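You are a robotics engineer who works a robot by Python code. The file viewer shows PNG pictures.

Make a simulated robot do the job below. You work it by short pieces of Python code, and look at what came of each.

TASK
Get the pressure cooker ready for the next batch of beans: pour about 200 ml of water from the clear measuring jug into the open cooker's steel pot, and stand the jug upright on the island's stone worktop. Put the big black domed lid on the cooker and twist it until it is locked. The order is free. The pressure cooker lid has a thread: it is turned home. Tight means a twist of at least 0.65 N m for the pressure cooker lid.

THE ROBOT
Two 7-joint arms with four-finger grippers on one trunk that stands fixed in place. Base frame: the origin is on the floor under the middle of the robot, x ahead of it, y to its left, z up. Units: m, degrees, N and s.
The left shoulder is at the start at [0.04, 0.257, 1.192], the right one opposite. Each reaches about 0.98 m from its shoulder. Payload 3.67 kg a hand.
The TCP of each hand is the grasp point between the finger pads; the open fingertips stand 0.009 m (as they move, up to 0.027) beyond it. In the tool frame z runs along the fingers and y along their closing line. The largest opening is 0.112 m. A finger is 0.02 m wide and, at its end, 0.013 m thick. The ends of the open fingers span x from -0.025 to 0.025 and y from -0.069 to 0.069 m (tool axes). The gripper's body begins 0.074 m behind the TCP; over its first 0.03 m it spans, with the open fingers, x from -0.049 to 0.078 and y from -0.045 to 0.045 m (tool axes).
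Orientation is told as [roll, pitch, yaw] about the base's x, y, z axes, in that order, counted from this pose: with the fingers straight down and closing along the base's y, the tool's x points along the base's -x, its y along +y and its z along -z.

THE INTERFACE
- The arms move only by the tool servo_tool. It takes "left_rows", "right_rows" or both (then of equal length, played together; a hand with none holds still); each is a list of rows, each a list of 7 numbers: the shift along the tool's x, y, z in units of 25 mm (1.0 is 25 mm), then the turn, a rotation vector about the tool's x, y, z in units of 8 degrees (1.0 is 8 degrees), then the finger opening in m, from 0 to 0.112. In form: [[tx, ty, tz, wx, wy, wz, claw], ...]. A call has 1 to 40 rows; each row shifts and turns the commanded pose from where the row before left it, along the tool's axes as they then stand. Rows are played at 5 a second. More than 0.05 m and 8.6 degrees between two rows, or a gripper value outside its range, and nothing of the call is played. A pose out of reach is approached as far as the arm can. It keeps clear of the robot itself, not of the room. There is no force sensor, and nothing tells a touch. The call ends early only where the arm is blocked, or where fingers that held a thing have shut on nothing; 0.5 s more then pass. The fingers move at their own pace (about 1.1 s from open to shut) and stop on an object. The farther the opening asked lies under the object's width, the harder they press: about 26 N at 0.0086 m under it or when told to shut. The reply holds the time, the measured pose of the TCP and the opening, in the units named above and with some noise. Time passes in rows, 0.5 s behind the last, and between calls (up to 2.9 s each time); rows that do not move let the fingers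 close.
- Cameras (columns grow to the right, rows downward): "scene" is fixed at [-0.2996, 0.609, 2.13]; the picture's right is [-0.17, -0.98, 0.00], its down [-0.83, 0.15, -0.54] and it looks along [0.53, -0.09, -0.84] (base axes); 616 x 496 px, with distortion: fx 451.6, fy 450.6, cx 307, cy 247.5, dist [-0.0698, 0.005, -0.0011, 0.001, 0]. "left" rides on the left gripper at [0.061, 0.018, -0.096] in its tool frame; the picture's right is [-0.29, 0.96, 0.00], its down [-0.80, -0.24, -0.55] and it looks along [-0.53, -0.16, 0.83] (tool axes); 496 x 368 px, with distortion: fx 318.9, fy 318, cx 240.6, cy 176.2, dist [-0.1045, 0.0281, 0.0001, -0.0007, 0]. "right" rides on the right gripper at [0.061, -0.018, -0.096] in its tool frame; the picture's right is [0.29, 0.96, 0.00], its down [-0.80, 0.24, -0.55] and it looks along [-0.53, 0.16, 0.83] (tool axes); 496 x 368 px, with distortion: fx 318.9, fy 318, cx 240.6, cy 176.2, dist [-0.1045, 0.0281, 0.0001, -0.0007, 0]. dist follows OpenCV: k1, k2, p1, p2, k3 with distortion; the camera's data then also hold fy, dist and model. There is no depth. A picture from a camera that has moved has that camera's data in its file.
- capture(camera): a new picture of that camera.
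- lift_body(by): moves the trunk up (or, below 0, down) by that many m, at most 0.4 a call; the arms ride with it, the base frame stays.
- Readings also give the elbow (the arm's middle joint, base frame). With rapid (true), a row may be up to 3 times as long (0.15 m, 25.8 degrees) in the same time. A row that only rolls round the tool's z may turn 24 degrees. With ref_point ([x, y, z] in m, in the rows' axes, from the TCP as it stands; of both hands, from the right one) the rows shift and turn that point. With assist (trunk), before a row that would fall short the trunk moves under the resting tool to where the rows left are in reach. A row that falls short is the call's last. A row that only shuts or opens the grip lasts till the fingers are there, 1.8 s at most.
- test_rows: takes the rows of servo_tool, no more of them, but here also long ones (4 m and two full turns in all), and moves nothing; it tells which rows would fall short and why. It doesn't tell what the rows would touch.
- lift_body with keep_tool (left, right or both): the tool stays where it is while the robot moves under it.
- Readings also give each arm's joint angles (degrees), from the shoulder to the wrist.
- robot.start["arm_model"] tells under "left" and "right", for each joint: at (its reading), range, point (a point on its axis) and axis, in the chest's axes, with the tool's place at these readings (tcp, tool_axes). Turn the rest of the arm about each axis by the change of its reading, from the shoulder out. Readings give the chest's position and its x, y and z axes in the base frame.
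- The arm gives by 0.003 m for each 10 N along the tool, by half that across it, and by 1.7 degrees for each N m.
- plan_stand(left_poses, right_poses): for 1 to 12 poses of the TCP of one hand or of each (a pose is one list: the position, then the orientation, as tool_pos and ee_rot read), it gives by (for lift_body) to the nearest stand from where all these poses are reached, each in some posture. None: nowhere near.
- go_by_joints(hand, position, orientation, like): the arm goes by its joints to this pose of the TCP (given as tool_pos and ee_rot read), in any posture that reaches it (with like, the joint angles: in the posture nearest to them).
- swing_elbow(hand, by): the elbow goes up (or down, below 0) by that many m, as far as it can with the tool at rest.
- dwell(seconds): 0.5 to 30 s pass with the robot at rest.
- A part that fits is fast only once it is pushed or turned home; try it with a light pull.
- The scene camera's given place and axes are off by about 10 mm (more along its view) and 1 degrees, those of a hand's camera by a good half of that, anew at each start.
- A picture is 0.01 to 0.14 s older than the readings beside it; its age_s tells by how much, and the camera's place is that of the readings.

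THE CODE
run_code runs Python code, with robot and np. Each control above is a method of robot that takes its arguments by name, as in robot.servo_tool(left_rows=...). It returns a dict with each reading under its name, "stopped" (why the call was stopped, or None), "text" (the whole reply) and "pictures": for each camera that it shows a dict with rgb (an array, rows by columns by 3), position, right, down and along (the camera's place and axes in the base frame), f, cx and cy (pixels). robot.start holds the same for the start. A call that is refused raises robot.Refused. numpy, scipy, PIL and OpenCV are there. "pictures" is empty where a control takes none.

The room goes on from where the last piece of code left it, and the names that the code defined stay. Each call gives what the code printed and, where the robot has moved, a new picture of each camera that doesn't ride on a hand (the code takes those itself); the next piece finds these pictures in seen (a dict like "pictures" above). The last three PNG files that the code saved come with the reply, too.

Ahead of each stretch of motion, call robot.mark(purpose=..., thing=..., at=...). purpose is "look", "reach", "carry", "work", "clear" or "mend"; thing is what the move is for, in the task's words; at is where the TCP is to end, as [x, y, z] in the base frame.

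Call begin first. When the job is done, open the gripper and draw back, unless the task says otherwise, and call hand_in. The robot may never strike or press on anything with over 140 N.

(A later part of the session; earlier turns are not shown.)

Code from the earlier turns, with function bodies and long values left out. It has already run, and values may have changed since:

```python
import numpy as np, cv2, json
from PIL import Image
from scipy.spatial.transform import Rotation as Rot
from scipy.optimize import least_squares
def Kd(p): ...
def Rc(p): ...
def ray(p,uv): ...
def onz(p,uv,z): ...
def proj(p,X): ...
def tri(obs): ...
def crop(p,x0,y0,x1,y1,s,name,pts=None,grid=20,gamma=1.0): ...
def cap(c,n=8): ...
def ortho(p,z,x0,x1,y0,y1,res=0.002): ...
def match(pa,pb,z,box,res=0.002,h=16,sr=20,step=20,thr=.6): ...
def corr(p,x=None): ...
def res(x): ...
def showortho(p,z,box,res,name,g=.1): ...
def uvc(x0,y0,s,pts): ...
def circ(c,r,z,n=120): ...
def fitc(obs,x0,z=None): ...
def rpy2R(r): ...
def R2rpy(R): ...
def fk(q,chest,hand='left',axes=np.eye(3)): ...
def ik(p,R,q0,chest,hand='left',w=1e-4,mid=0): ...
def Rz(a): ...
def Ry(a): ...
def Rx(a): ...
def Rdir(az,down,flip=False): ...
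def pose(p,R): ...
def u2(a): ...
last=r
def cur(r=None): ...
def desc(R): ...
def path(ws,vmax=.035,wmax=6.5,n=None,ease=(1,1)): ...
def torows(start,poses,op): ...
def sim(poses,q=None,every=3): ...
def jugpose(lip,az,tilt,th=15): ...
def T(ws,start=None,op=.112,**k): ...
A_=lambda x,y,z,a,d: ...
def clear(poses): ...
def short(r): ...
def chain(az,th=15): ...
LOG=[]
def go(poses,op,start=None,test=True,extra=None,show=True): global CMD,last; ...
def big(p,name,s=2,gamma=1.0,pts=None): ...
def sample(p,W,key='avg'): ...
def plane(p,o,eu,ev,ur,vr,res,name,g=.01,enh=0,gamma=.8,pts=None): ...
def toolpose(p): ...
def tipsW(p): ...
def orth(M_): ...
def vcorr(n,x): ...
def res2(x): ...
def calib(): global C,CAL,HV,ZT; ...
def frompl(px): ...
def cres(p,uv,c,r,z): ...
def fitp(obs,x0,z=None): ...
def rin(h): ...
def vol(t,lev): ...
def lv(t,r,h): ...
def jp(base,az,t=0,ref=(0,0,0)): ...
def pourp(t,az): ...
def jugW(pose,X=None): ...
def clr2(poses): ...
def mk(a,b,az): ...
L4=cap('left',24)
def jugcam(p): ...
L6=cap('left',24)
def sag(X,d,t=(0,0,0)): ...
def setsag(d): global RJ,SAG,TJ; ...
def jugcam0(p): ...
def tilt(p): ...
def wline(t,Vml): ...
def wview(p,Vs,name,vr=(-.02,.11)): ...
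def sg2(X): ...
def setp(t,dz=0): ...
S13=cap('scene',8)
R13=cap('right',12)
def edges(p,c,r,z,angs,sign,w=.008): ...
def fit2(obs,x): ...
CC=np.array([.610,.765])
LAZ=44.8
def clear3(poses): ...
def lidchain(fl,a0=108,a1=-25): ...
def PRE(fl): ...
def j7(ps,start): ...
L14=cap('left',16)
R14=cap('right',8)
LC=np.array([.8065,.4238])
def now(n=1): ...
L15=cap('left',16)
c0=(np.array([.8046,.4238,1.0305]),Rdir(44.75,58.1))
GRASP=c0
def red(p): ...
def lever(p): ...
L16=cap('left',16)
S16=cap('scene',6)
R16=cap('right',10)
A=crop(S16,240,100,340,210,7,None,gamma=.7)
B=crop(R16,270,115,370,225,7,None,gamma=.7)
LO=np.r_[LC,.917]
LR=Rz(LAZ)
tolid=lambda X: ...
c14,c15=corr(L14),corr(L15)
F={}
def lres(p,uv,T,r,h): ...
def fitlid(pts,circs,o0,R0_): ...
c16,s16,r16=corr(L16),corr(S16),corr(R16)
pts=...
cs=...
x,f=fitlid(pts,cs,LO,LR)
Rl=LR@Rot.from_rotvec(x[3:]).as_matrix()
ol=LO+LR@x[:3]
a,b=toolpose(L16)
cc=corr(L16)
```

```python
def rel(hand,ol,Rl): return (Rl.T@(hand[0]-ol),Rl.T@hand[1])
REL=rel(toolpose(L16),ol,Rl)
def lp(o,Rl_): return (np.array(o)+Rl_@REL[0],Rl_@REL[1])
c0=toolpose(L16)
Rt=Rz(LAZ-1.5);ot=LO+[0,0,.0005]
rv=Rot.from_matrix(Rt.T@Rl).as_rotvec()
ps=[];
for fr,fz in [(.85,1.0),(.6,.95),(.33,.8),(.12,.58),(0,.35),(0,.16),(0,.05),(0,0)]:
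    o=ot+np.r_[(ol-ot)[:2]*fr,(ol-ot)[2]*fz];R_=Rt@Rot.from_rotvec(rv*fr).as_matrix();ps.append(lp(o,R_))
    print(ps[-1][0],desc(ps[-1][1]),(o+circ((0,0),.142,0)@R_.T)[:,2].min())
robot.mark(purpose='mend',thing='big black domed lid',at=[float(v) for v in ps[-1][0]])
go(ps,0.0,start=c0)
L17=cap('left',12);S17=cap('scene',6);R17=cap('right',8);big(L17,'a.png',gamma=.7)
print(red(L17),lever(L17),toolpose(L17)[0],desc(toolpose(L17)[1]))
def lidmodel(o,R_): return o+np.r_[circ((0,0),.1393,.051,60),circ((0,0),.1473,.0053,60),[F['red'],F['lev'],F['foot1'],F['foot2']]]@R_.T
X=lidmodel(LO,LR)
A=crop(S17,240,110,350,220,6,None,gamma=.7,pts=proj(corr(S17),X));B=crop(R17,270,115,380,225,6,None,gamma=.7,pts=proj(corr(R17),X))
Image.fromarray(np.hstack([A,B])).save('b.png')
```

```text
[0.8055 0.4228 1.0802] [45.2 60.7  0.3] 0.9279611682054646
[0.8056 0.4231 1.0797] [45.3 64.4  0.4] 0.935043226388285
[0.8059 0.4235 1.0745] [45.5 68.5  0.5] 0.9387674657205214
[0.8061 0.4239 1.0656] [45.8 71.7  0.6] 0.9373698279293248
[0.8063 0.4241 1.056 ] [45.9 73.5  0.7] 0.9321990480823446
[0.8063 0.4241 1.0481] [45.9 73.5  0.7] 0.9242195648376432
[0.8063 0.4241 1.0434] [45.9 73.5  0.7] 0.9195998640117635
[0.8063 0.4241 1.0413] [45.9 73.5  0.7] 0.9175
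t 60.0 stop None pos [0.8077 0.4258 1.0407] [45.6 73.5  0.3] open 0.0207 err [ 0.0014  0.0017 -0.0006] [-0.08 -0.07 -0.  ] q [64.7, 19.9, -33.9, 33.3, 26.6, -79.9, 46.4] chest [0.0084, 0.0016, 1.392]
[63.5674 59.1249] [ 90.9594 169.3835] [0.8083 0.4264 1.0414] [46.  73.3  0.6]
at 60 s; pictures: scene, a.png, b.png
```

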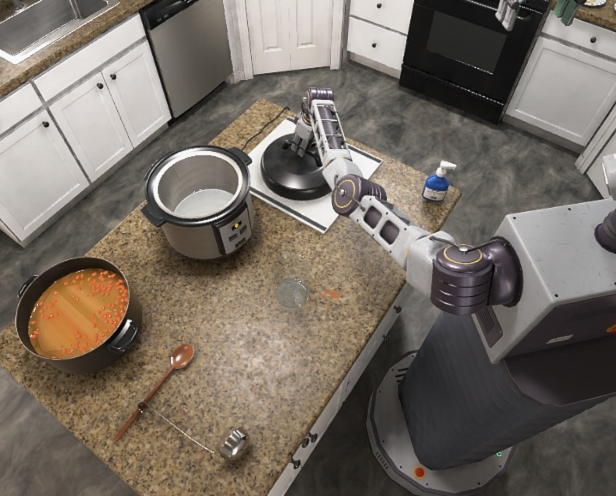

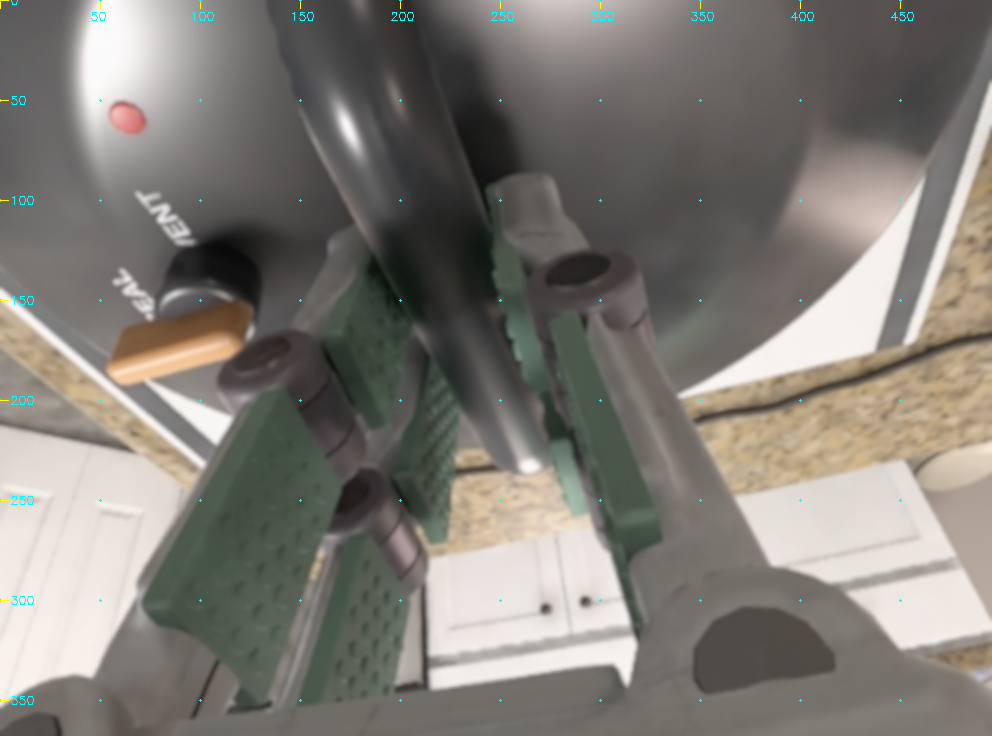

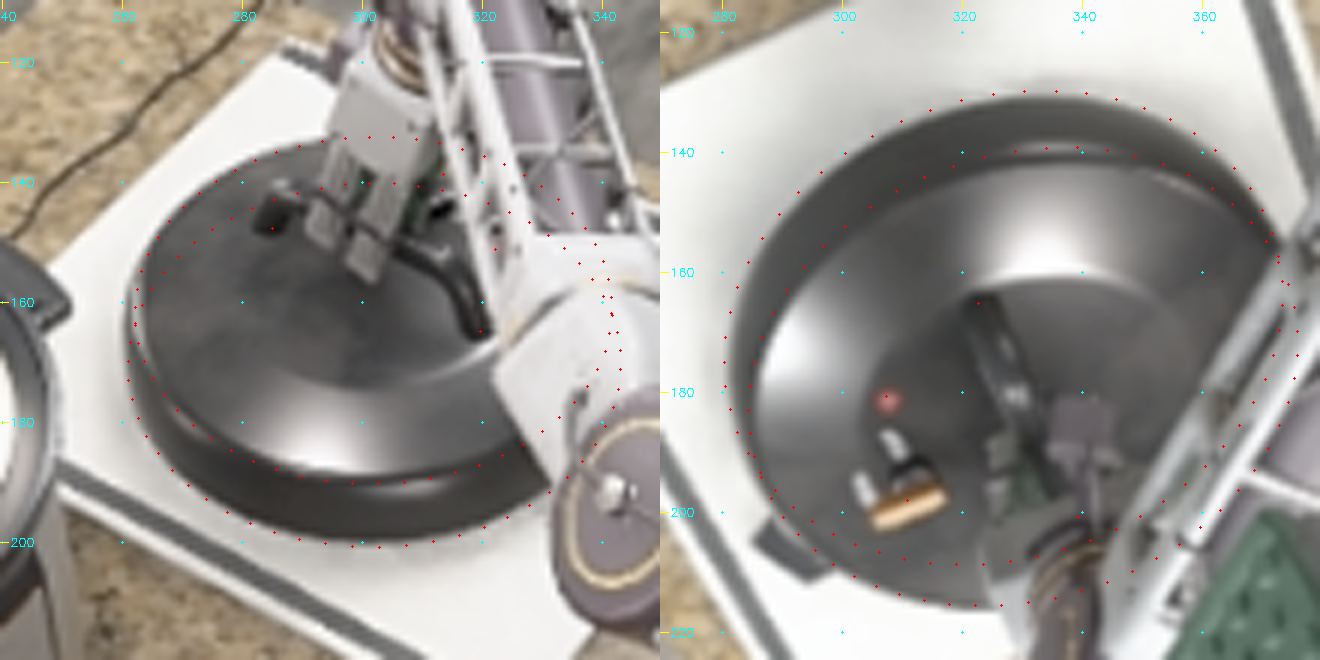

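```python
c0=(np.array([.808,.426,1.041]),Rdir(45.8,73.4)@Rz(.45))
DN=73.5
G2=(np.r_[np.array([.8075,.425])-.008*u2(45),1.027],Rdir(45,DN))
robot.mark(purpose='mend',thing='big black domed lid',at=[float(v) for v in G2[0]])
ps=[c0]+path([c0,G2],n=3)
go(ps,.034,start=c0)
L18=cap('left',12);S18=cap('scene',6);R18=cap('right',8)
c1=toolpose(L18);print(c1[0],desc(c1[1]))
go([c1],0.0,start=c1,test=False)
L19=cap('left',16);S19=cap('scene',8);R19=cap('right',10);big(L19,'a.png',gamma=.7)
print(toolpose(L19)[0],desc(toolpose(L19)[1]),red(L18),red(L19))
def redw(p,X,w=6):
    u=np.round(proj(corr(p),X)).astype(int);a=p['avg'][u[1]-w:u[1]+w+1,u[0]-w:u[0]+w+1];m=np.clip(a[...,0]-a[...,1]-12,0,None);v,uu=np.indices(m.shape);return np.array([(m*uu).sum(),(m*v).sum()])/m.sum()+u-w
Xr=LO+LR@F['red']
print([onz(corr(R13),redw(p,Xr),Xr[2]) for p in (R13,R14,R17,R18,R19)])
def lidedge(p,ref,angs,h,r,o=LO): 
    q=dict(corr(ref));q['avg']=p['avg'];return (q,edges(q,o[:2],r,o[2]+h,angs,1,.012))
for s_,r_ in ((S13,R13),(S19,R19)):
    print(fitp([lidedge(s_,S13,range(105,205,5),.0053,.1473),lidedge(r_,R13,range(170,300,5),.0053,.1473)],[.806,.423,.147],.9223)[0])
```

```text
t 61.3 stop None pos [0.8002 0.4192 1.0289] [45.3 73.4  0.7] open 0.0336 err [-0.0016 -0.0001  0.0019] [ 0.21  0.06 -0.34] q [62.2, 20.3, -33.8, 36.1, 26.5, -79.9, 47.2] chest [0.0069, 0.0013, 1.3911]
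[0.8019 0.4193 1.0283] [45.4 73.3  0.6]
t 62.6 stop None pos [0.8002 0.4181 1.0273] [45.6 73.4  0.7] open 0.0206 err [-0.0017 -0.0012 -0.001 ] [-0.07  0.09  0.11] q [62.0, 20.4, -33.8, 36.4, 26.5, -80.0, 47.4] chest [0.0074, 0.0013, 1.3911]
[0.801  0.4188 1.0281] [45.6 73.4  0.5] [69.442  94.7112] [69.4698 95.9632]
[array([0.8188, 0.3506, 0.9862]), array([0.8188, 0.3505, 0.9862]), array([0.82  , 0.3521, 0.9862]), array([0.8196, 0.3511, 0.9862]), array([0.8196, 0.3517, 0.9862])]
[0.8064 0.4244 0.1464]
[0.8075 0.4248 0.1464]
at 63 s; pictures: scene, a.png
```

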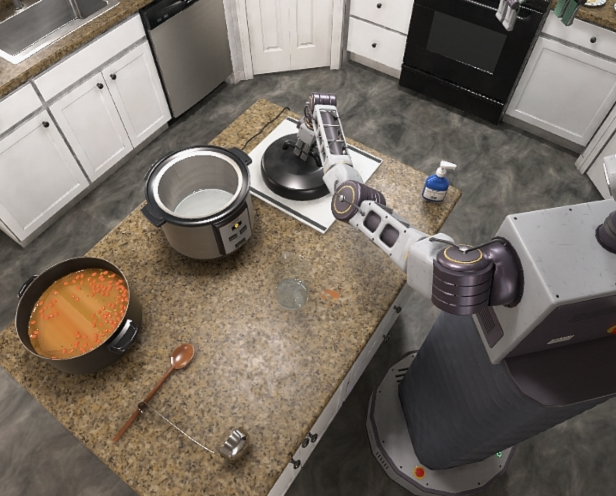

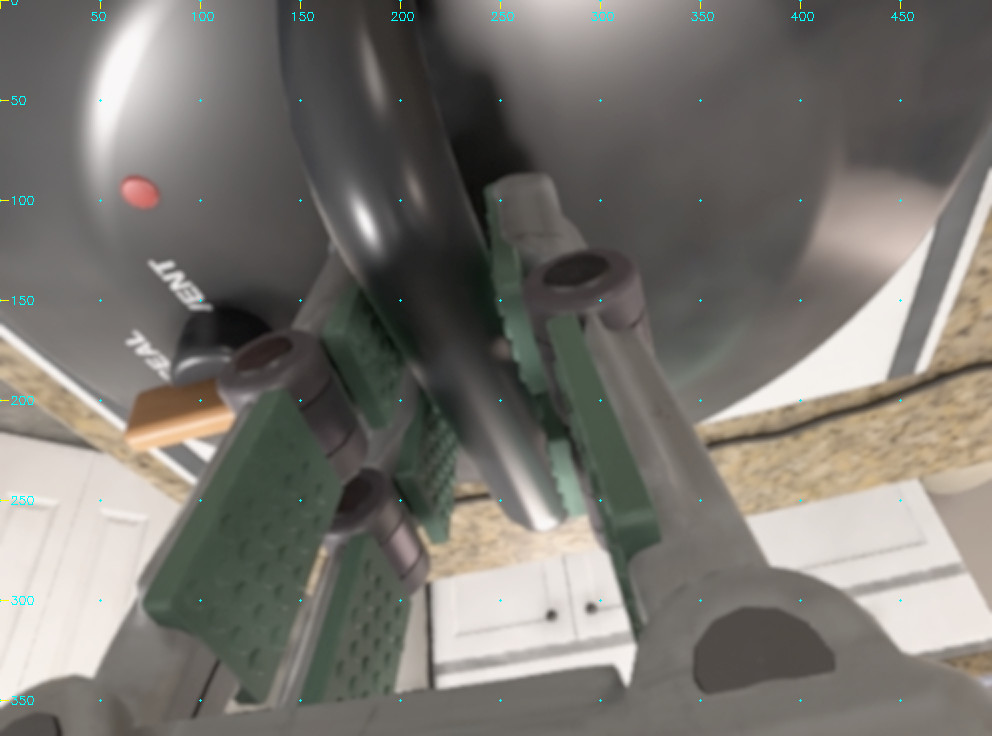

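```python
c0=(np.array([.8007,.4186,1.0277]),Rdir(45.6,73.4)@Rz(.6))
LO2=np.array([.8075,.4245,.917]);REL=rel(c0,LO2,Rz(45));print(REL[0])
def lz(o,a): return lp(o,Rz(a))
def lidof(ps):
    Rl_=ps[1]@REL[1].T;return ps[0]-Rl_@REL[0],Rl_
def clr4(poses):
    m=9
    for ps in poses:
        o,Rl_=lidof(ps);X=o+np.r_[circ((0,0),.148,0),[np.r_[.178*u2(-68),0]]]@Rl_.T
        m=min(m,np.hypot(np.maximum(0,np.linalg.norm(X[:,:2]-CC,axis=1)-.185),np.maximum(0,X[:,2]-1.147)).min())
    return round(m,3)
for a0,a1 in ((100,-20),(105,-25),(110,-30),(114,-33)):
    car=path([c0,lz([.803,.420,.98],45),lz([.775,.435,1.13],50),lz([.72,.56,1.195],68),lz([.635,.725,1.195],a0-8),lz(np.r_[CC,1.17],a0)],vmax=.028,wmax=5)
    tw=[lz(np.r_[CC,1.14],a) for a in np.linspace(a0,a1,9)]
    print(a0,len(car),clr4(car),robot.test_rows(left_rows=torows(c0,car+tw,0.))['text'][:160])
q=sim(car+tw,every=2)
```

```text
[-0.009   0.0006  0.1107]
100 24 0.017 every row is in reach
105 24 0.017 every row is in reach
110 25 0.012 every row is in reach
114 25 0.016 every row is in reach
0 [0.8   0.418 1.036] [45.6 73.4  0.6] [ 63.  20. -34.  35.  27. -80.  47.] 0.0000 wr [0.76 0.37 1.25] el [0.36 0.36 1.27]
2 [0.797 0.415 1.075] [45.6 73.4  0.6] [ 63.  22. -34.  41.  27. -85.  48.] 0.0000 wr [0.75 0.37 1.29] el [0.35 0.37 1.27]
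4 [0.792 0.411 1.134] [46.  73.4  0.6] [ 65.  24. -34.  47.  28. -93.  49.] 0.0000 wr [0.75 0.37 1.35] el [0.35 0.38 1.28]
6 [0.782 0.412 1.192] [47.5 73.4  0.6] [ 68.  25. -32.  52.  28. -99.  50.] 0.0000 wr [0.74 0.37 1.41] el [0.36 0.39 1.3 ]
8 [0.769 0.429 1.241] [50.7 73.4  0.6] [  71.   28.  -32.   54.   30. -105.   52.] 0.0000 wr [0.73 0.38 1.46] el [0.35 0.4  1.31]
10 [0.75  0.467 1.275] [55.9 73.4  0.6] [  73.   31.  -32.   55.   30. -108.   54.] 0.0000 wr [0.71 0.41 1.49] el [0.35 0.42 1.33]
12 [0.729 0.518 1.296] [63.1 73.4  0.6] [  75.   35.  -32.   54.   31. -110.   57.] 0.0000 wr [0.7  0.46 1.51] el [0.34 0.44 1.34]
14 [0.709 0.57  1.311] [72.  73.4  0.6] [  77.   38.  -33.   51.   30. -111.   60.] 0.0000 wr [0.69 0.51 1.53] el [0.33 0.46 1.36]
16 [0.689 0.616 1.32 ] [82.2 73.4  0.6] [  80.   40.  -34.   46.   29. -111.   65.] 0.0000 wr [0.68 0.55 1.54] el [0.32 0.47 1.37]
18 [0.668 0.658 1.322] [92.7 73.4  0.6] [  83.   42.  -35.   40.   27. -111.   70.] 0.0000 wr [0.67 0.59 1.54] el [0.32 0.48 1.39]
20 [0.647 0.699 1.313] [102.8  73.4   0.6] [  85.   43.  -36.   34.   25. -109.   75.] 0.0000 wr [0.66 0.64 1.53] el [0.31 0.48 1.4 ]
22 [0.624 0.738 1.293] [111.   73.4   0.6] [  87.   44.  -36.   27.   24. -106.   79.] 0.0000 wr [0.65 0.68 1.51] el [0.31 0.49 1.4 ]
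24 [0.613 0.757 1.281] [114.6  73.4   0.6] [  88.   44.  -37.   22.   23. -104.   80.] 0.0000 wr [0.64 0.7  1.5 ] el [0.31 0.49 1.41]
26 [0.61  0.756 1.251] [96.2 73.4  0.6] [  74.   52.  -34.   42.   33. -103.   69.] 0.0000 wr [0.62 0.69 1.47] el [0.27 0.52 1.36]
28 [0.605 0.758 1.251] [59.5 73.4  0.6] [ 65.  62. -32.  55.  47. -98.  38.] 0.0000 wr [0.57 0.7  1.47] el [0.22 0.56 1.34]
30 [0.601 0.762 1.251] [22.7 73.4  0.6] [ 63.  65. -31.  54.  60. -93.   0.] 0.0000 wr [0.54 0.74 1.47] el [0.2  0.57 1.34]
32 [0.601 0.768 1.251] [-14.   73.4   0.6] [ 72.  62. -33.  40.  64. -96. -44.] 0.0001 wr [0.54 0.78 1.47] el [0.23 0.56 1.36]
33 [0.603 0.77  1.251] [-32.4  73.4   0.6] [ 84.  55. -38.  22.  60. -98. -70.] 0.0002 wr [0.55 0.8  1.47] el [0.26 0.53 1.4 ]
at 63 s; pictures: scene
```

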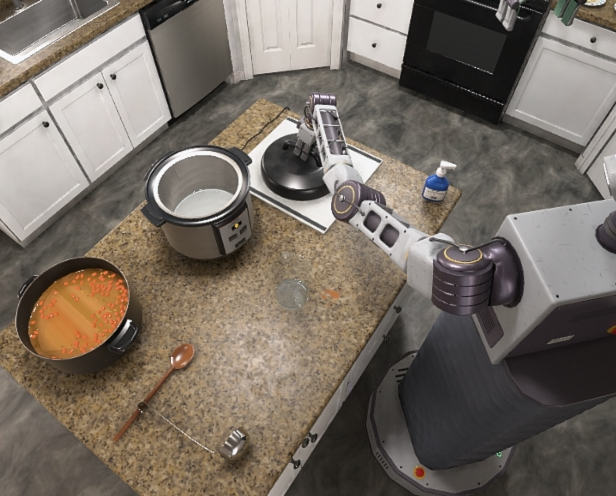

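```python
A0=106
robot.mark(purpose='carry',thing='big black domed lid',at=[float(v) for v in lz(np.r_[CC,1.143],A0)[0]])
U=lz([.803,.420,.99],45)
go(path([c0,U],n=6),0.0,start=c0)
L20=cap('left',4);print(red(L19),red(L20))
if np.abs(red(L20)-red(L19)).max()<5:
    c1=toolpose(L20)
    car=path([c1,lz([.785,.42,1.13],48),lz([.735,.525,1.195],63),lz([.64,.715,1.192],A0-9),lz(np.r_[CC,1.168],A0)],vmax=.026,wmax=5)
    print(len(car),clr4(car[:-3]));assert clr4(car[:-3])>.02
    go(car,0.0,start=c1)
    L21=cap('left',16);S21=cap('scene',8);R21=cap('right',10);big(L21,'a.png',gamma=.7);print(red(L21))
    o,Rl_=lidof(toolpose(L21));print(o,Rot.from_matrix(Rl_).as_euler('xyz',degrees=True))
    A=crop(S21,125,110,265,260,5,None,gamma=.7);B=crop(S21,125,110,265,260,5,None,gamma=.7,pts=proj(corr(S21),lidmodel(o,Rl_)))
    Image.fromarray(np.hstack([A,B])).save('b.png')
    crop(R21,406,90,496,220,7,'c.png',gamma=.7,pts=proj(C['R1'],lidmodel(o,Rl_)))
```

```text
t 64.6 stop stopped in row 6 (left hand): the held thing left the tool; the commanded pose is now the measured one pos [0.7953 0.4148 1.1021] [45.4 73.3  0.7] open 0.0 err [-0.0009  0.0007  0.0014] [ 0.09 -0.06 -0.27] q [63.8, 24.2, -35.0, 46.4, 29.4, -89.4, 49.2] chest [0.0065, 0.0026, 1.3902]
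clock: 64.6
left_tool_pos: [0.7953, 0.4148, 1.1021]
left_ee_rot: [0.2, -16.7, 44.7]
left_opening: 0.0
left_joint angles: [63.8, 24.2, -35.0, 46.4, 29.4, -89.4, 49.2]
left_elbow: [0.3471, 0.3834, 1.2712]
right_tool_pos: [0.4292, 0.0364, 1.6682]
right_ee_rot: [-0.1, -0.1, 0.0]
right_opening: 0.1119
right_joint angles: [151.3, 4.3, -105.4, 56.6, -32.3, 115.1, -122.7]
right_elbow: [0.2183, -0.2504, 1.6963]
left joints allow a turn about the tool's z of: [230.0, -130.0]
trunk travel left (down, up): [-0.513, 0.001]
chest position: [0.0065, 0.0026, 1.3902]
chest axes: [[1.0, 0.0, -0.005], [0.0, 1.0, -0.0015], [0.005, 0.0015, 1.0]]
stopped in row 6 (left hand): the held thing left the tool; the commanded pose is now the measured one
[69.4698 95.9632] [86.6301 86.1477]
at 65 s; pictures: scene
```

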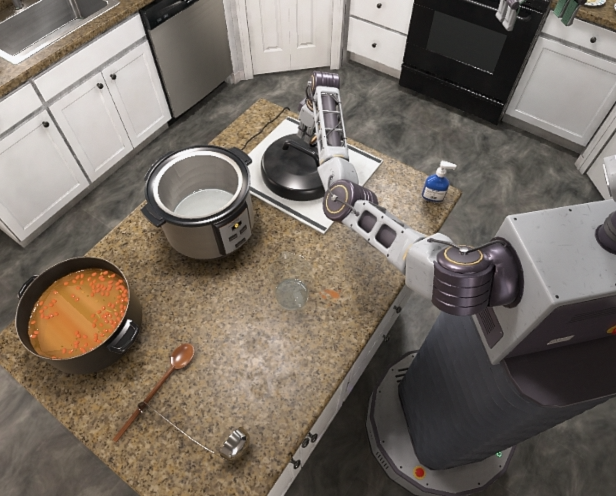

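```python
L20=cap('left',16);S20=cap('scene',8);R20=cap('right',10);big(L20,'a.png',gamma=.7)
print([onz(corr(R13),redw(p,Xr),Xr[2]) for p in (R13,R19,R20)])
for s_,r_ in ((S19,R19),(S20,R20)):
    print(fitp([lidedge(s_,S13,range(105,205,5),.0053,.1473),lidedge(r_,R13,range(170,300,5),.0053,.1473)],[.806,.423,.147],.9223)[0])
ims=[crop(p,100,70,400,330,2.2,None,gamma=.6,grid=0) for p in (L4,L6,L15,L16,L17,L19)]
Image.fromarray(np.vstack([np.hstack(ims[:2]),np.hstack(ims[2:4]),np.hstack(ims[4:])])).save('b.png')
ims=[crop(p,225,75,400,250,4,None,gamma=.7,grid=0) for p in (R13,R20)]
Image.fromarray(np.hstack(ims)).save('c.png')
for l in LOG[-7:]: print(l['clock'],l['left_opening'],l['left_tool_pos'],l['left_ee_rot'])
```

```text
[array([0.8188, 0.3506, 0.9862]), array([0.8196, 0.3517, 0.9862]), array([0.8173, 0.3512, 0.9862])]
[0.8075 0.4248 0.1464]
[0.8063 0.425  0.1466]
55.3 0.0439 [0.8031, 0.4233, 1.0301] [0.0, -32.0, 44.7]
56.1 0.0207 [0.8043, 0.4232, 1.0301] [0.0, -31.9, 44.8]
57.7 0.0207 [0.8053, 0.4235, 1.079] [0.2, -31.5, 44.8]
60.0 0.0207 [0.8077, 0.4258, 1.0407] [0.1, -16.5, 45.2]
61.3 0.0336 [0.8002, 0.4192, 1.0289] [0.2, -16.6, 44.6]
62.6 0.0206 [0.8002, 0.4181, 1.0273] [0.2, -16.6, 44.9]
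64.6 0.0 [0.7953, 0.4148, 1.1021] [0.2, -16.7, 44.7]
at 65 s; pictures: a.png, b.png, c.png
```

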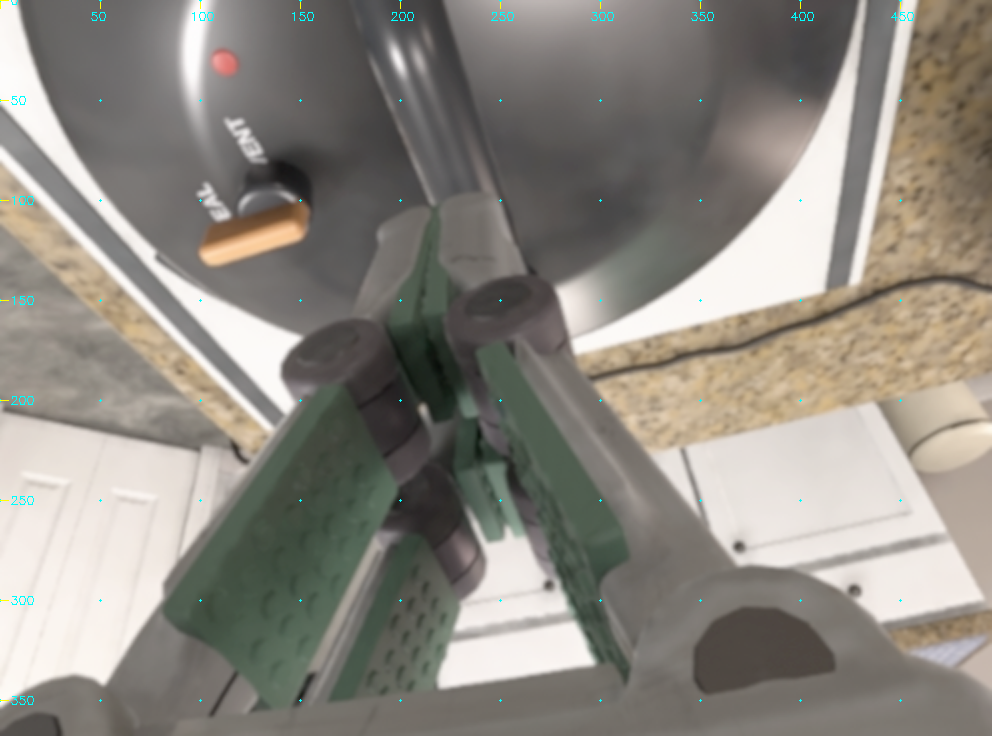

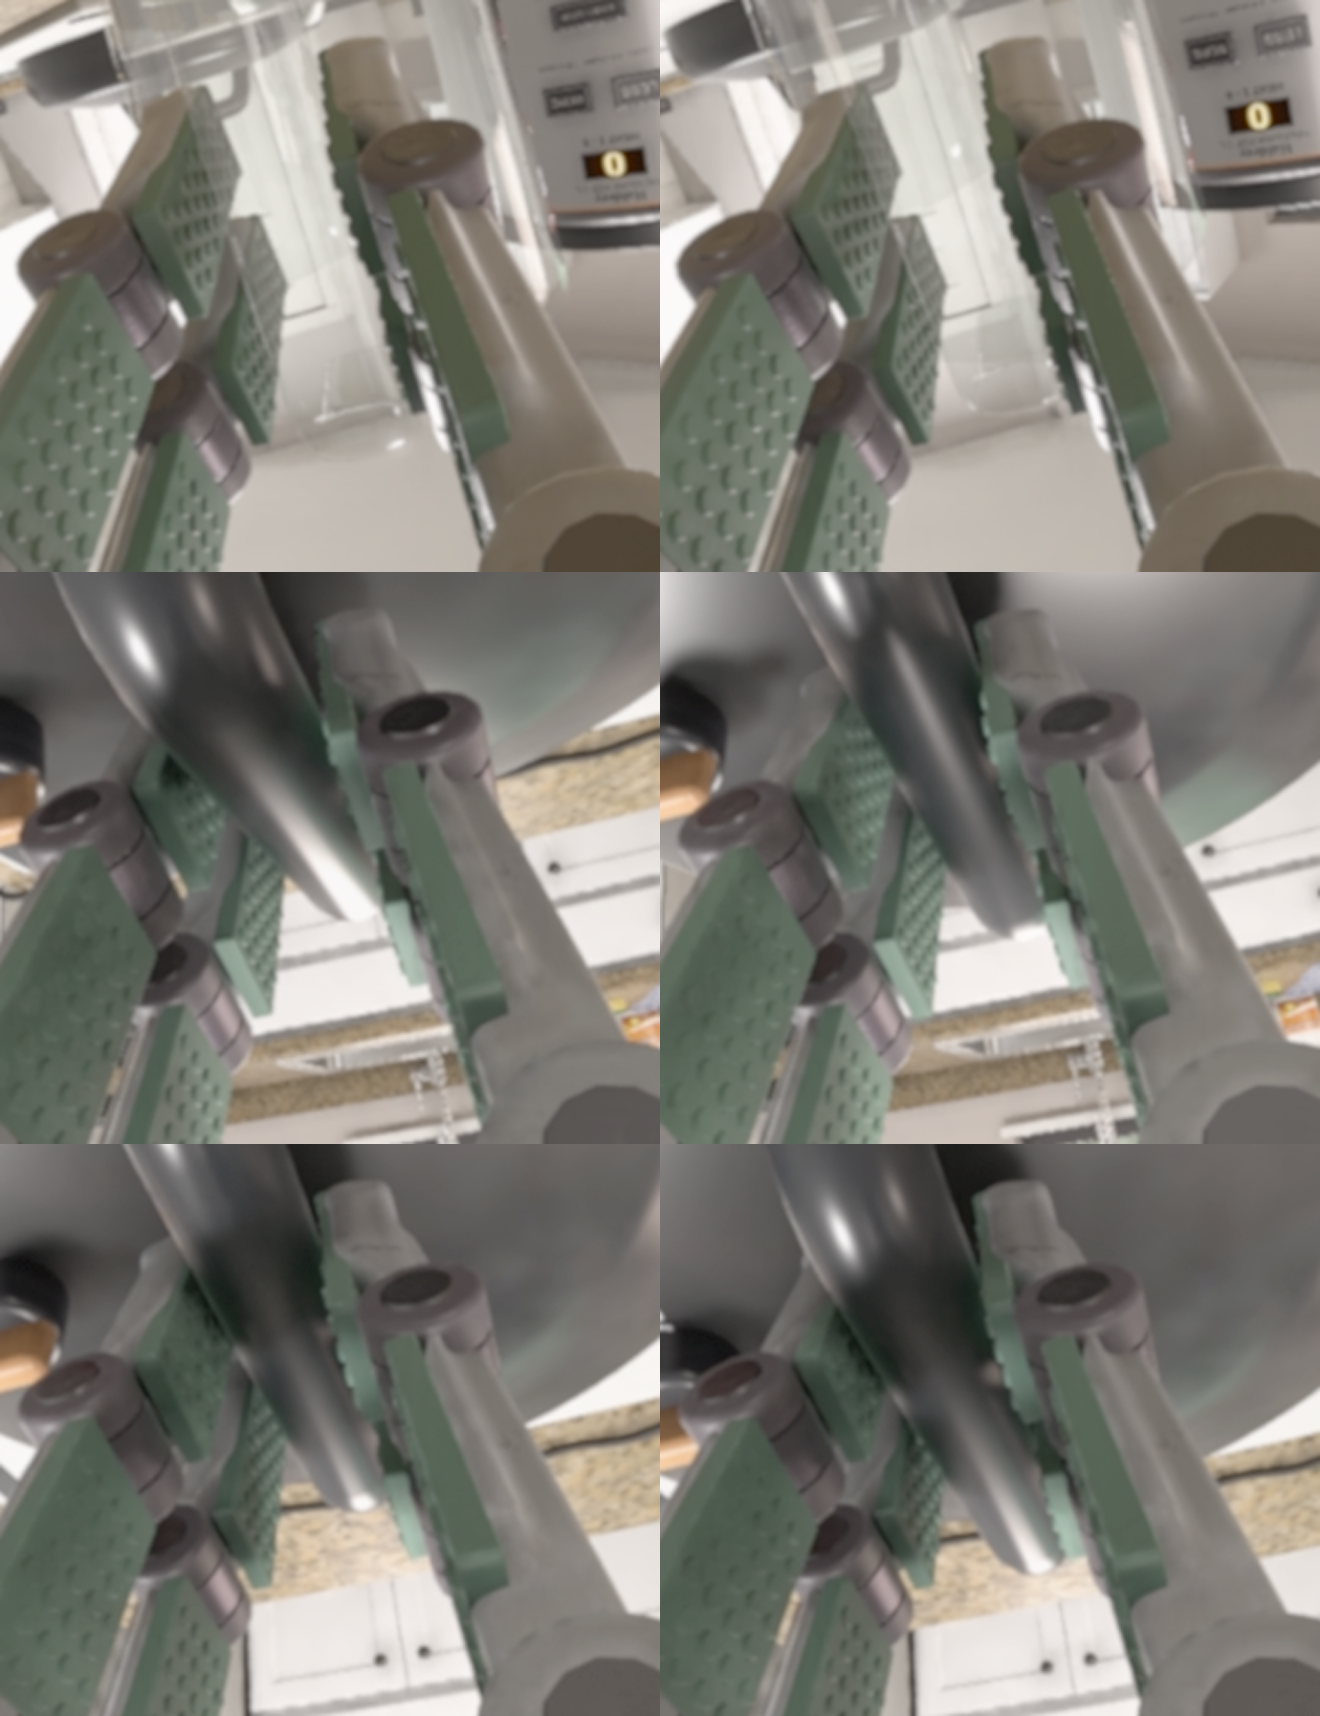

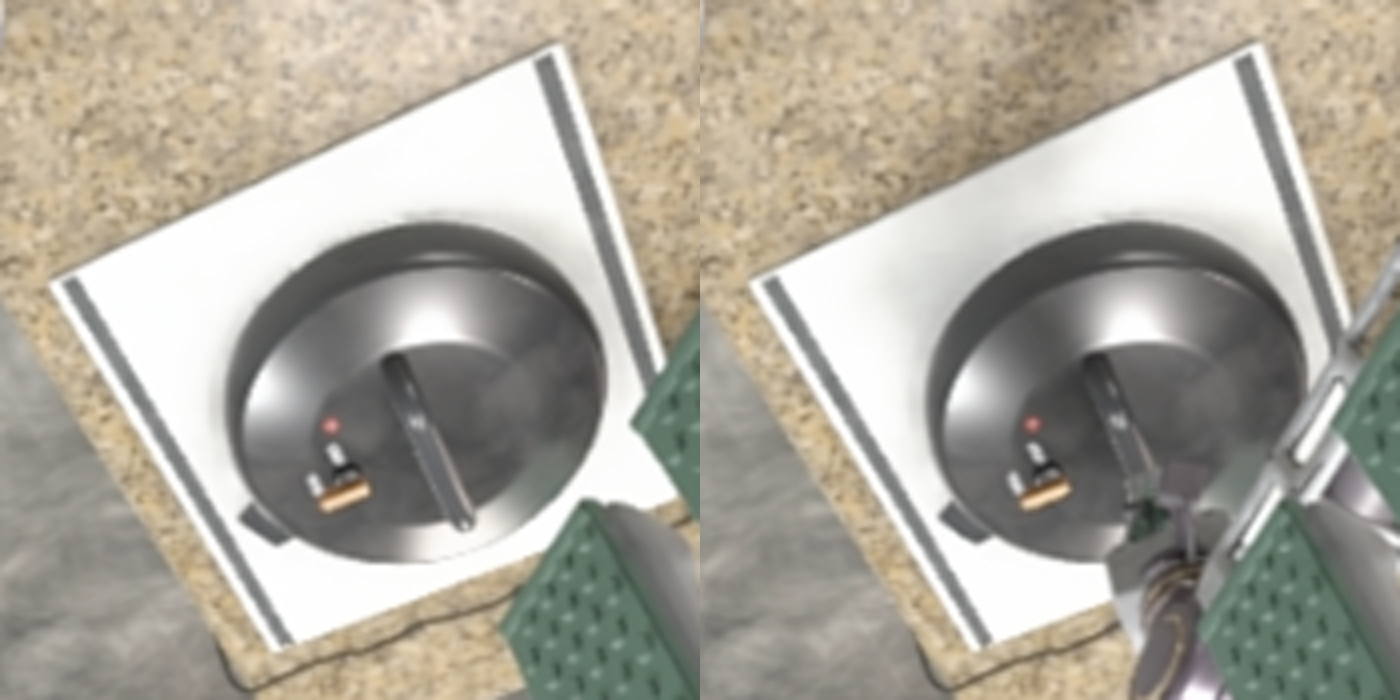

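```python
def gmag(p):
    g=np.log(cv2.GaussianBlur(p['avg'].astype(np.float32),(0,0),.8)+8);return np.sqrt((cv2.Sobel(g,cv2.CV_32F,1,0)**2+cv2.Sobel(g,cv2.CV_32F,0,1)**2).sum(2))
def chroma(p):
    a=cv2.GaussianBlur(p['avg'].astype(np.float32),(0,0),.8);return (a[...,1]-a[...,0])/(a[...,1]+a[...,0]+5)
def shift(a,b,bx,sr=5):
    x0,y0,x1,y1=bx;r=cv2.matchTemplate(b[y0-sr:y1+sr,x0-sr:x1+sr],a[y0:y1,x0:x1],cv2.TM_CCOEFF_NORMED)
    k,l=np.unravel_index(r[1:-1,1:-1].argmax(),(2*sr-1,2*sr-1));k+=1;l+=1
    dk=.5*(r[k-1,l]-r[k+1,l])/(r[k-1,l]-2*r[k,l]+r[k+1,l]);dl=.5*(r[k,l-1]-r[k,l+1])/(r[k,l-1]-2*r[k,l]+r[k,l+1]);return np.round([l-sr+dl,k-sr+dk,r[k,l]],2)
for n in 'L4 L5 L7 L8 L11 L12 L15 L16 L17 L19'.split():
    p=globals()[n];print(n,[shift(chroma(L4),chroma(p),bx) for bx in ((120,185,170,250),(272,148,300,185))])
for l in LOG:
    p,R_,_=fk(l['left_joint angles'],l['chest position'],'left',l['chest axes']);print(l['clock'],l['left_opening'],(np.array(l['left_tool_pos'])-p).round(4),l['chest axes'][0][2])
```

```text
L4 [array([-0.02, -0.01,  1.  ]), array([ 0.01, -0.01,  1.  ])]
L5 [array([-0.27,  0.06,  1.  ]), array([ 0.26, -0.33,  1.  ])]
L7 [array([-0.35,  0.03,  0.98]), array([ 0.79, -0.13,  0.98])]
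L8 [array([-0.09, -0.47,  0.98]), array([ 0.39, -0.81,  0.98])]
L11 [array([-0.17,  0.19,  1.  ]), array([ 0.16, -0.08,  1.  ])]
L12 [array([-0.16,  0.28,  1.  ]), array([ 0.15, -0.01,  1.  ])]
L15 [array([-0.09, -0.59,  0.98]), array([-0.5 , -0.01,  0.97])]
L16 [array([-0.12, -0.67,  0.98]), array([-0.35,  0.36,  0.98])]
L17 [array([ 0.26, -0.41,  0.98]), array([-0.34,  0.32,  0.97])]
L19 [array([ 1.02, -0.36,  0.98]), array([-1.28,  0.66,  0.97])]
8.9 0.1117 [ 0.0037  0.0018 -0.0013] -0.0018
11.5 0.0695 [ 0.0025  0.0017 -0.0029] -0.0019
12.9 0.0441 [ 0.0026  0.0012 -0.0017] -0.0023
13.6 0.0212 [ 0.0026  0.001  -0.002 ] -0.0022
15.0 0.0212 [ 0.0031  0.0028 -0.0025] -0.0024
20.5 0.0212 [ 0.0046  0.0018 -0.0029] -0.0032
25.4 0.0212 [ 0.0039  0.0023 -0.0055] -0.0039
31.5 0.0212 [ 0.0038  0.0022 -0.0058] -0.004
42.4 0.0212 [ 0.0029  0.002  -0.0019] -0.0021
44.5 0.0212 [ 0.0033  0.0008 -0.0026] -0.002
46.7 0.0599 [ 0.0043  0.0027 -0.0028] -0.0022
53.1 0.0499 [ 0.0028  0.0019 -0.0028] -0.0047
55.3 0.0439 [ 0.001   0.0021 -0.0036] -0.0049
56.1 0.0207 [ 0.0023  0.0017 -0.0044] -0.0051
57.7 0.0207 [ 0.0033  0.003  -0.0051] -0.0063
60.0 0.0207 [ 0.0025  0.0026 -0.0053] -0.0063
61.3 0.0336 [ 0.0019  0.0034 -0.0024] -0.0049
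62.6 0.0206 [ 0.0023  0.0023 -0.0029] -0.0053
64.6 0.0 [ 0.0038  0.0021 -0.0026] -0.005
at 65 s; pictures: none, as the robot has not moved
```

```python
c0=toolpose(L20)
plane(corr(L20),np.r_[.8063,.4247,1.027],np.r_[u2(LAZ-90),0],np.r_[u2(LAZ),0],(-.05,.1),(-.08,.06),.0003,'a.png',g=.01,gamma=.6)
LC3=np.array([.8063,.4247]);LAZ3=44.3
G3=(np.r_[LC3-.006*u2(LAZ3),1.033],Rdir(LAZ3,DN))
robot.mark(purpose='mend',thing='big black domed lid',at=[float(v) for v in G3[0]])
ps=path([c0,G3],n=9)
go(ps,.044,start=c0)
c1=now();print(c1[0]-G3[0],desc(c1[1]))
def rows(rs):
    global last
    r=robot.servo_tool(left_rows=rs);last=r;LOG.append({k:v for k,v in r.items() if k!='pictures'})
    print('t',r['clock'],r['stopped'],r['left_tool_pos'],r['left_ee_rot'],r['left_opening'],r['chest axes']);return r
print(last['chest axes'])
rows([[0,0,0,0,0,0,0.0]]);La=cap('left',4)
r=robot.dwell(seconds=2);last=r;print(r['text']);Lb=cap('left',8)
for p in (La,Lb): print(red(p),[shift(chroma(L19),chroma(p),bx) for bx in ((120,185,170,250),(272,148,300,185))])
big(Lb,'b.png',gamma=.7)
```

```text
t 66.6 stop None pos [0.8027 0.4216 1.0342] [43.8 73.4 -0.3] open 0.0443 err [0.0007 0.0011 0.0012] [ 0.   -0.14 -0.13] q [62.9, 21.0, -35.1, 36.2, 28.3, -80.0, 46.7] chest [0.0067, 0.0025, 1.3902]
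[0.0018 0.0007 0.0013] [43.7 73.4 -0.6]
[[1.0, 0.0, -0.0051], [0.0, 1.0, -0.0014], [0.0051, 0.0014, 1.0]]
t 67.9 None [0.8024, 0.4207, 1.0323] [0.0, -16.4, 44.3] 0.0205 [[1.0, 0.0001, -0.0051], [-0.0001, 1.0, -0.0017], [0.0051, 0.0017, 1.0]]
clock: 69.9
left_tool_pos: [0.8025, 0.4205, 1.0323]
left_ee_rot: [0.0, -16.4, 44.3]
left_opening: 0.0205
left_joint angles: [63.0, 21.0, -35.1, 36.1, 28.3, -80.0, 46.7]
left_elbow: [0.3501, 0.3658, 1.2635]
right_tool_pos: [0.4292, 0.0365, 1.6682]
right_ee_rot: [-0.1, -0.1, 0.0]
right_opening: 0.1119
right_joint angles: [151.3, 4.4, -105.4, 56.7, -32.3, 115.1, -122.7]
right_elbow: [0.2183, -0.2504, 1.6963]
trunk travel left (down, up): [-0.513, 0.001]
chest position: [0.0069, 0.0023, 1.3916]
chest axes: [[1.0, 0.0, -0.0051], [0.0, 1.0, -0.0019], [0.0051, 0.0019, 1.0]]
[68.0927 80.8393] [array([-0.33,  0.24,  1.  ]), array([ 0.43, -0.44,  0.99])]
[68.0816 80.7824] [array([-0.3 ,  0.22,  1.  ]), array([ 0.39, -0.38,  1.  ])]
at 70 s; pictures: scene, a.png, b.png
```

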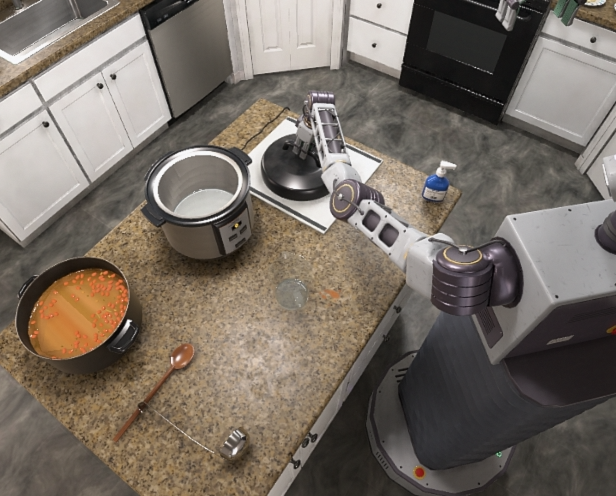

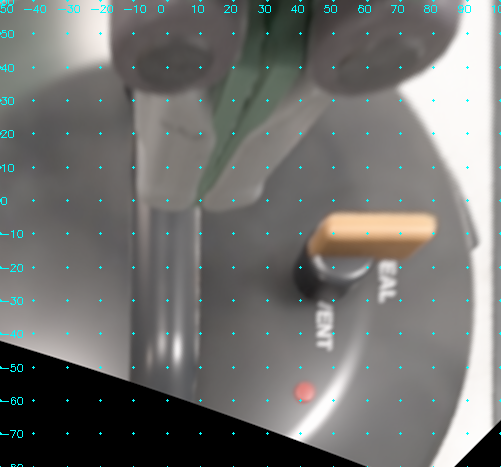

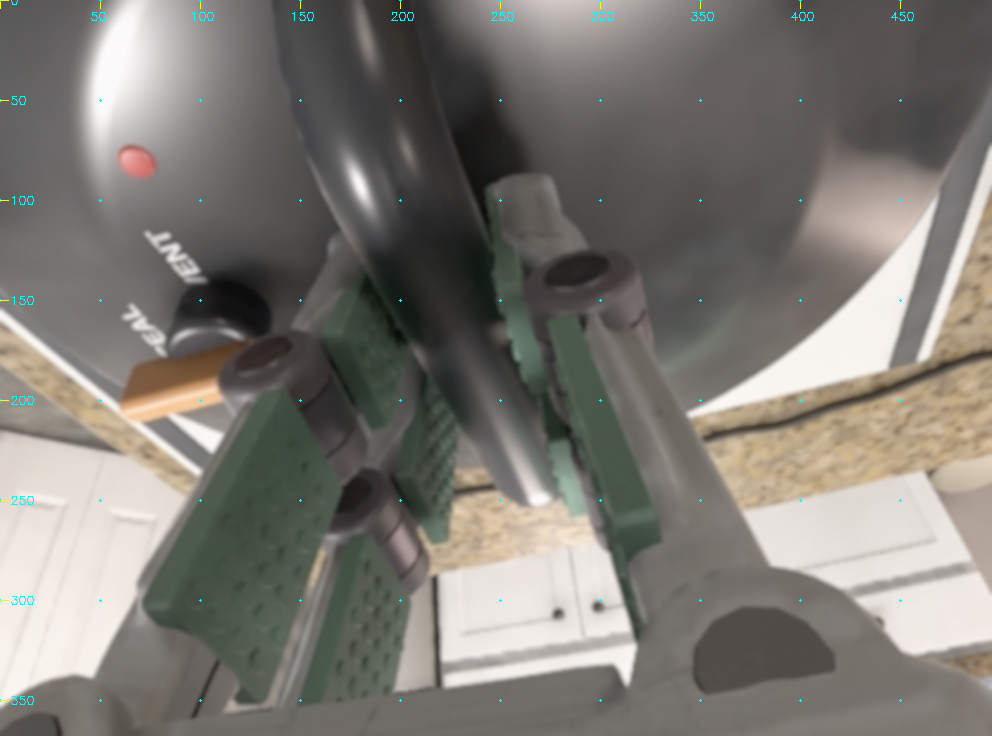

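```python
def wshift(d,op=0.0):
    return [float(v) for v in np.r_[cur()[1].T@np.array(d)/.025,0,0,0,op]]
rows([wshift([0,0,-.0035])]*2)
Lc=cap('left',8);print(red(Lb),red(Lc),toolpose(Lc)[0])
def give(l=None):
    l=l or last
    p,R_,_=fk(l['left_joint angles'],l['chest position'],'left',l['chest axes']);return (np.array(l['left_tool_pos'])-p).round(4),Rot.from_matrix(rpy2R(l['left_ee_rot'])@orth(R_).T).as_rotvec(degrees=True).round(2)
for l in LOG[-9:]: print(l['clock'],give(l))
```

```text
t 70.6 None [0.8033, 0.42, 1.0335] [-0.1, -16.5, 44.3] 0.0205 [[1.0, 0.0, -0.0034], [0.0, 1.0, -0.001], [0.0034, 0.001, 1.0]]
[68.0816 80.7824] [67.9907 80.5728] [0.8028 0.4211 1.0337]
56.1 (array([ 0.0023,  0.0017, -0.0044]), array([-0.18,  0.21, -0.03]))
57.7 (array([ 0.0033,  0.003 , -0.0051]), array([-0.15,  0.28,  0.13]))
60.0 (array([ 0.0025,  0.0026, -0.0053]), array([-0.15,  0.29, -0.08]))
61.3 (array([ 0.0019,  0.0034, -0.0024]), array([-0.1 ,  0.25, -0.07]))
62.6 (array([ 0.0023,  0.0023, -0.0029]), array([-0.1 ,  0.2 ,  0.13]))
64.6 (array([ 0.0038,  0.0021, -0.0026]), array([-0.06,  0.14,  0.04]))
66.6 (array([ 0.0035,  0.0023, -0.0022]), array([-0.  ,  0.11, -0.04]))
67.9 (array([ 0.0035, -0.    , -0.0041]), array([-0.08,  0.24,  0.05]))
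70.6 (array([ 0.0039,  0.    , -0.0023]), array([-0.07,  0.08, -0.09]))
at 71 s; pictures: scene
```

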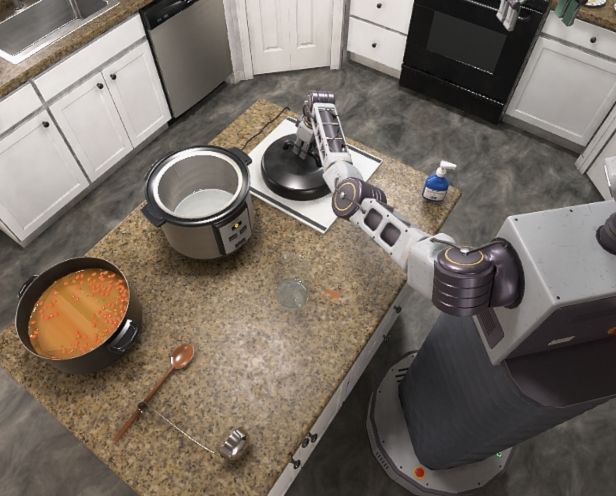

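```python
c0=(np.array([.8028,.4206,1.033]),rpy2R([0,-16.45,44.3]))
Sb=cap('scene',6);Rb=cap('right',8)
x=fitp([lidedge(Sb,S13,range(105,205,5),.0053,.1473),lidedge(Rb,R13,range(170,300,5),.0053,.1473)],[.806,.423,.147],.9223)[0];print(x)
LO3=np.r_[x[:2]-[0,.0003],.917];REL=rel(c0,LO3,Rz(44.3));print(REL[0])
robot.mark(purpose='carry',thing='big black domed lid',at=[float(v) for v in lz(np.r_[CC,1.143],A0)[0]])
rows([wshift([0,0,d]) for d in (.003,.003,.003,.003,.003,.002)])
Ld=cap('left',8);print(red(Lb),red(Ld),lever(Lb),lever(Ld),toolpose(Ld)[0],give())
```

```text
[0.8076 0.4247 0.1466]
[-0.0061  0.0006  0.116 ]
t 72.2 None [0.8027, 0.4202, 1.039] [0.0, -16.2, 44.2] 0.0205 [[1.0, -0.0001, -0.0061], [0.0, 1.0, -0.0021], [0.0061, 0.0021, 1.0]]
[68.0816 80.7824] [68.0386 80.5903] [ 87.0589 189.8749] [ 86.3715 190.3565] [0.8042 0.4204 1.0399] (array([ 0.0019,  0.0019, -0.0051]), array([-0.11,  0.18,  0.03]))
at 72 s; pictures: scene
```

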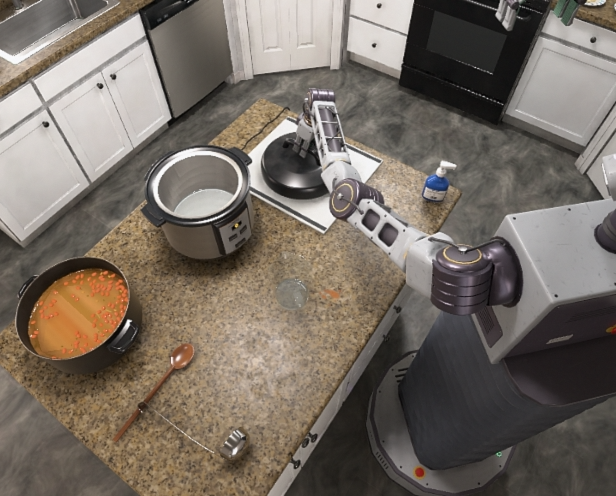

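```python
c0=(np.array([.8033,.4203,1.0395]),rpy2R([0,-16.2,44.2]))
U=lz([.805,.422,.975],44.5)
go(path([c0,U],n=7),0.0,start=c0)
Le=cap('left',4);print(red(Lb),red(Le),last['chest axes'])
if last['stopped'] is None and np.abs(red(Le)-red(Lb)).max()<1.5:
    c1=toolpose(Le)
    car=path([c1,lz([.785,.42,1.13],48),lz([.735,.525,1.192],63),lz([.64,.715,1.19],A0-9),lz(np.r_[CC,1.168],A0)],vmax=.017,wmax=4)
    print(len(car),clr4(car[:-3]));assert clr4(car[:-3])>.02
    go(car,0.0,start=c1)
    L21=cap('left',16);S21=cap('scene',8);R21=cap('right',10);big(L21,'a.png',gamma=.7);print(red(L21),lever(L21),last['chest axes'])
    o,Rl_=lidof(toolpose(L21));print(o,Rot.from_matrix(Rl_).as_euler('xyz',degrees=True))
    A=crop(S21,125,110,265,260,5,None,gamma=.7);B=crop(S21,125,110,265,260,5,None,gamma=.7,pts=proj(corr(S21),lidmodel(o,Rl_)))
    Image.fromarray(np.hstack([A,B])).save('b.png')
    crop(R21,406,90,496,220,7,'c.png',gamma=.7,pts=proj(C['R1'],lidmodel(o,Rl_)))
```

```text
t 74.1 stop None pos [0.7995 0.4167 1.0946] [44.9 73.4  0.7] open 0.0205 err [-0.0008 -0.0015  0.0036] [ 0.24  0.03 -0.24] q [63.9, 23.3, -33.8, 44.4, 28.2, -88.1, 47.7] chest [0.009, 0.0025, 1.3914]
[68.0816 80.7824] [68.1438 80.6332] [[1.0, 0.0, -0.0063], [0.0, 1.0, -0.0021], [0.0063, 0.0021, 1.0]]
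36 0.022
t 82.4 stop None pos [0.6074 0.7579 1.2852] [105.2  73.2  -1. ] open 0.0205 err [-0.0037 -0.0011  0.0012] [ 0.42 -0.18  0.11] q [77.0, 47.6, -23.6, 39.1, 18.8, -109.3, 73.6] chest [0.0075, 0.0046, 1.3926]
[67.9559 79.9811] [ 88.7924 186.3848] [[1.0, 0.0, -0.0055], [0.0, 1.0, -0.0039], [0.0055, 0.0039, 1.0]]
[0.6068 0.7646 1.1697] [ -0.2679  -0.3793 106.2787]
at 82 s; pictures: scene, a.png, b.png, c.png
```

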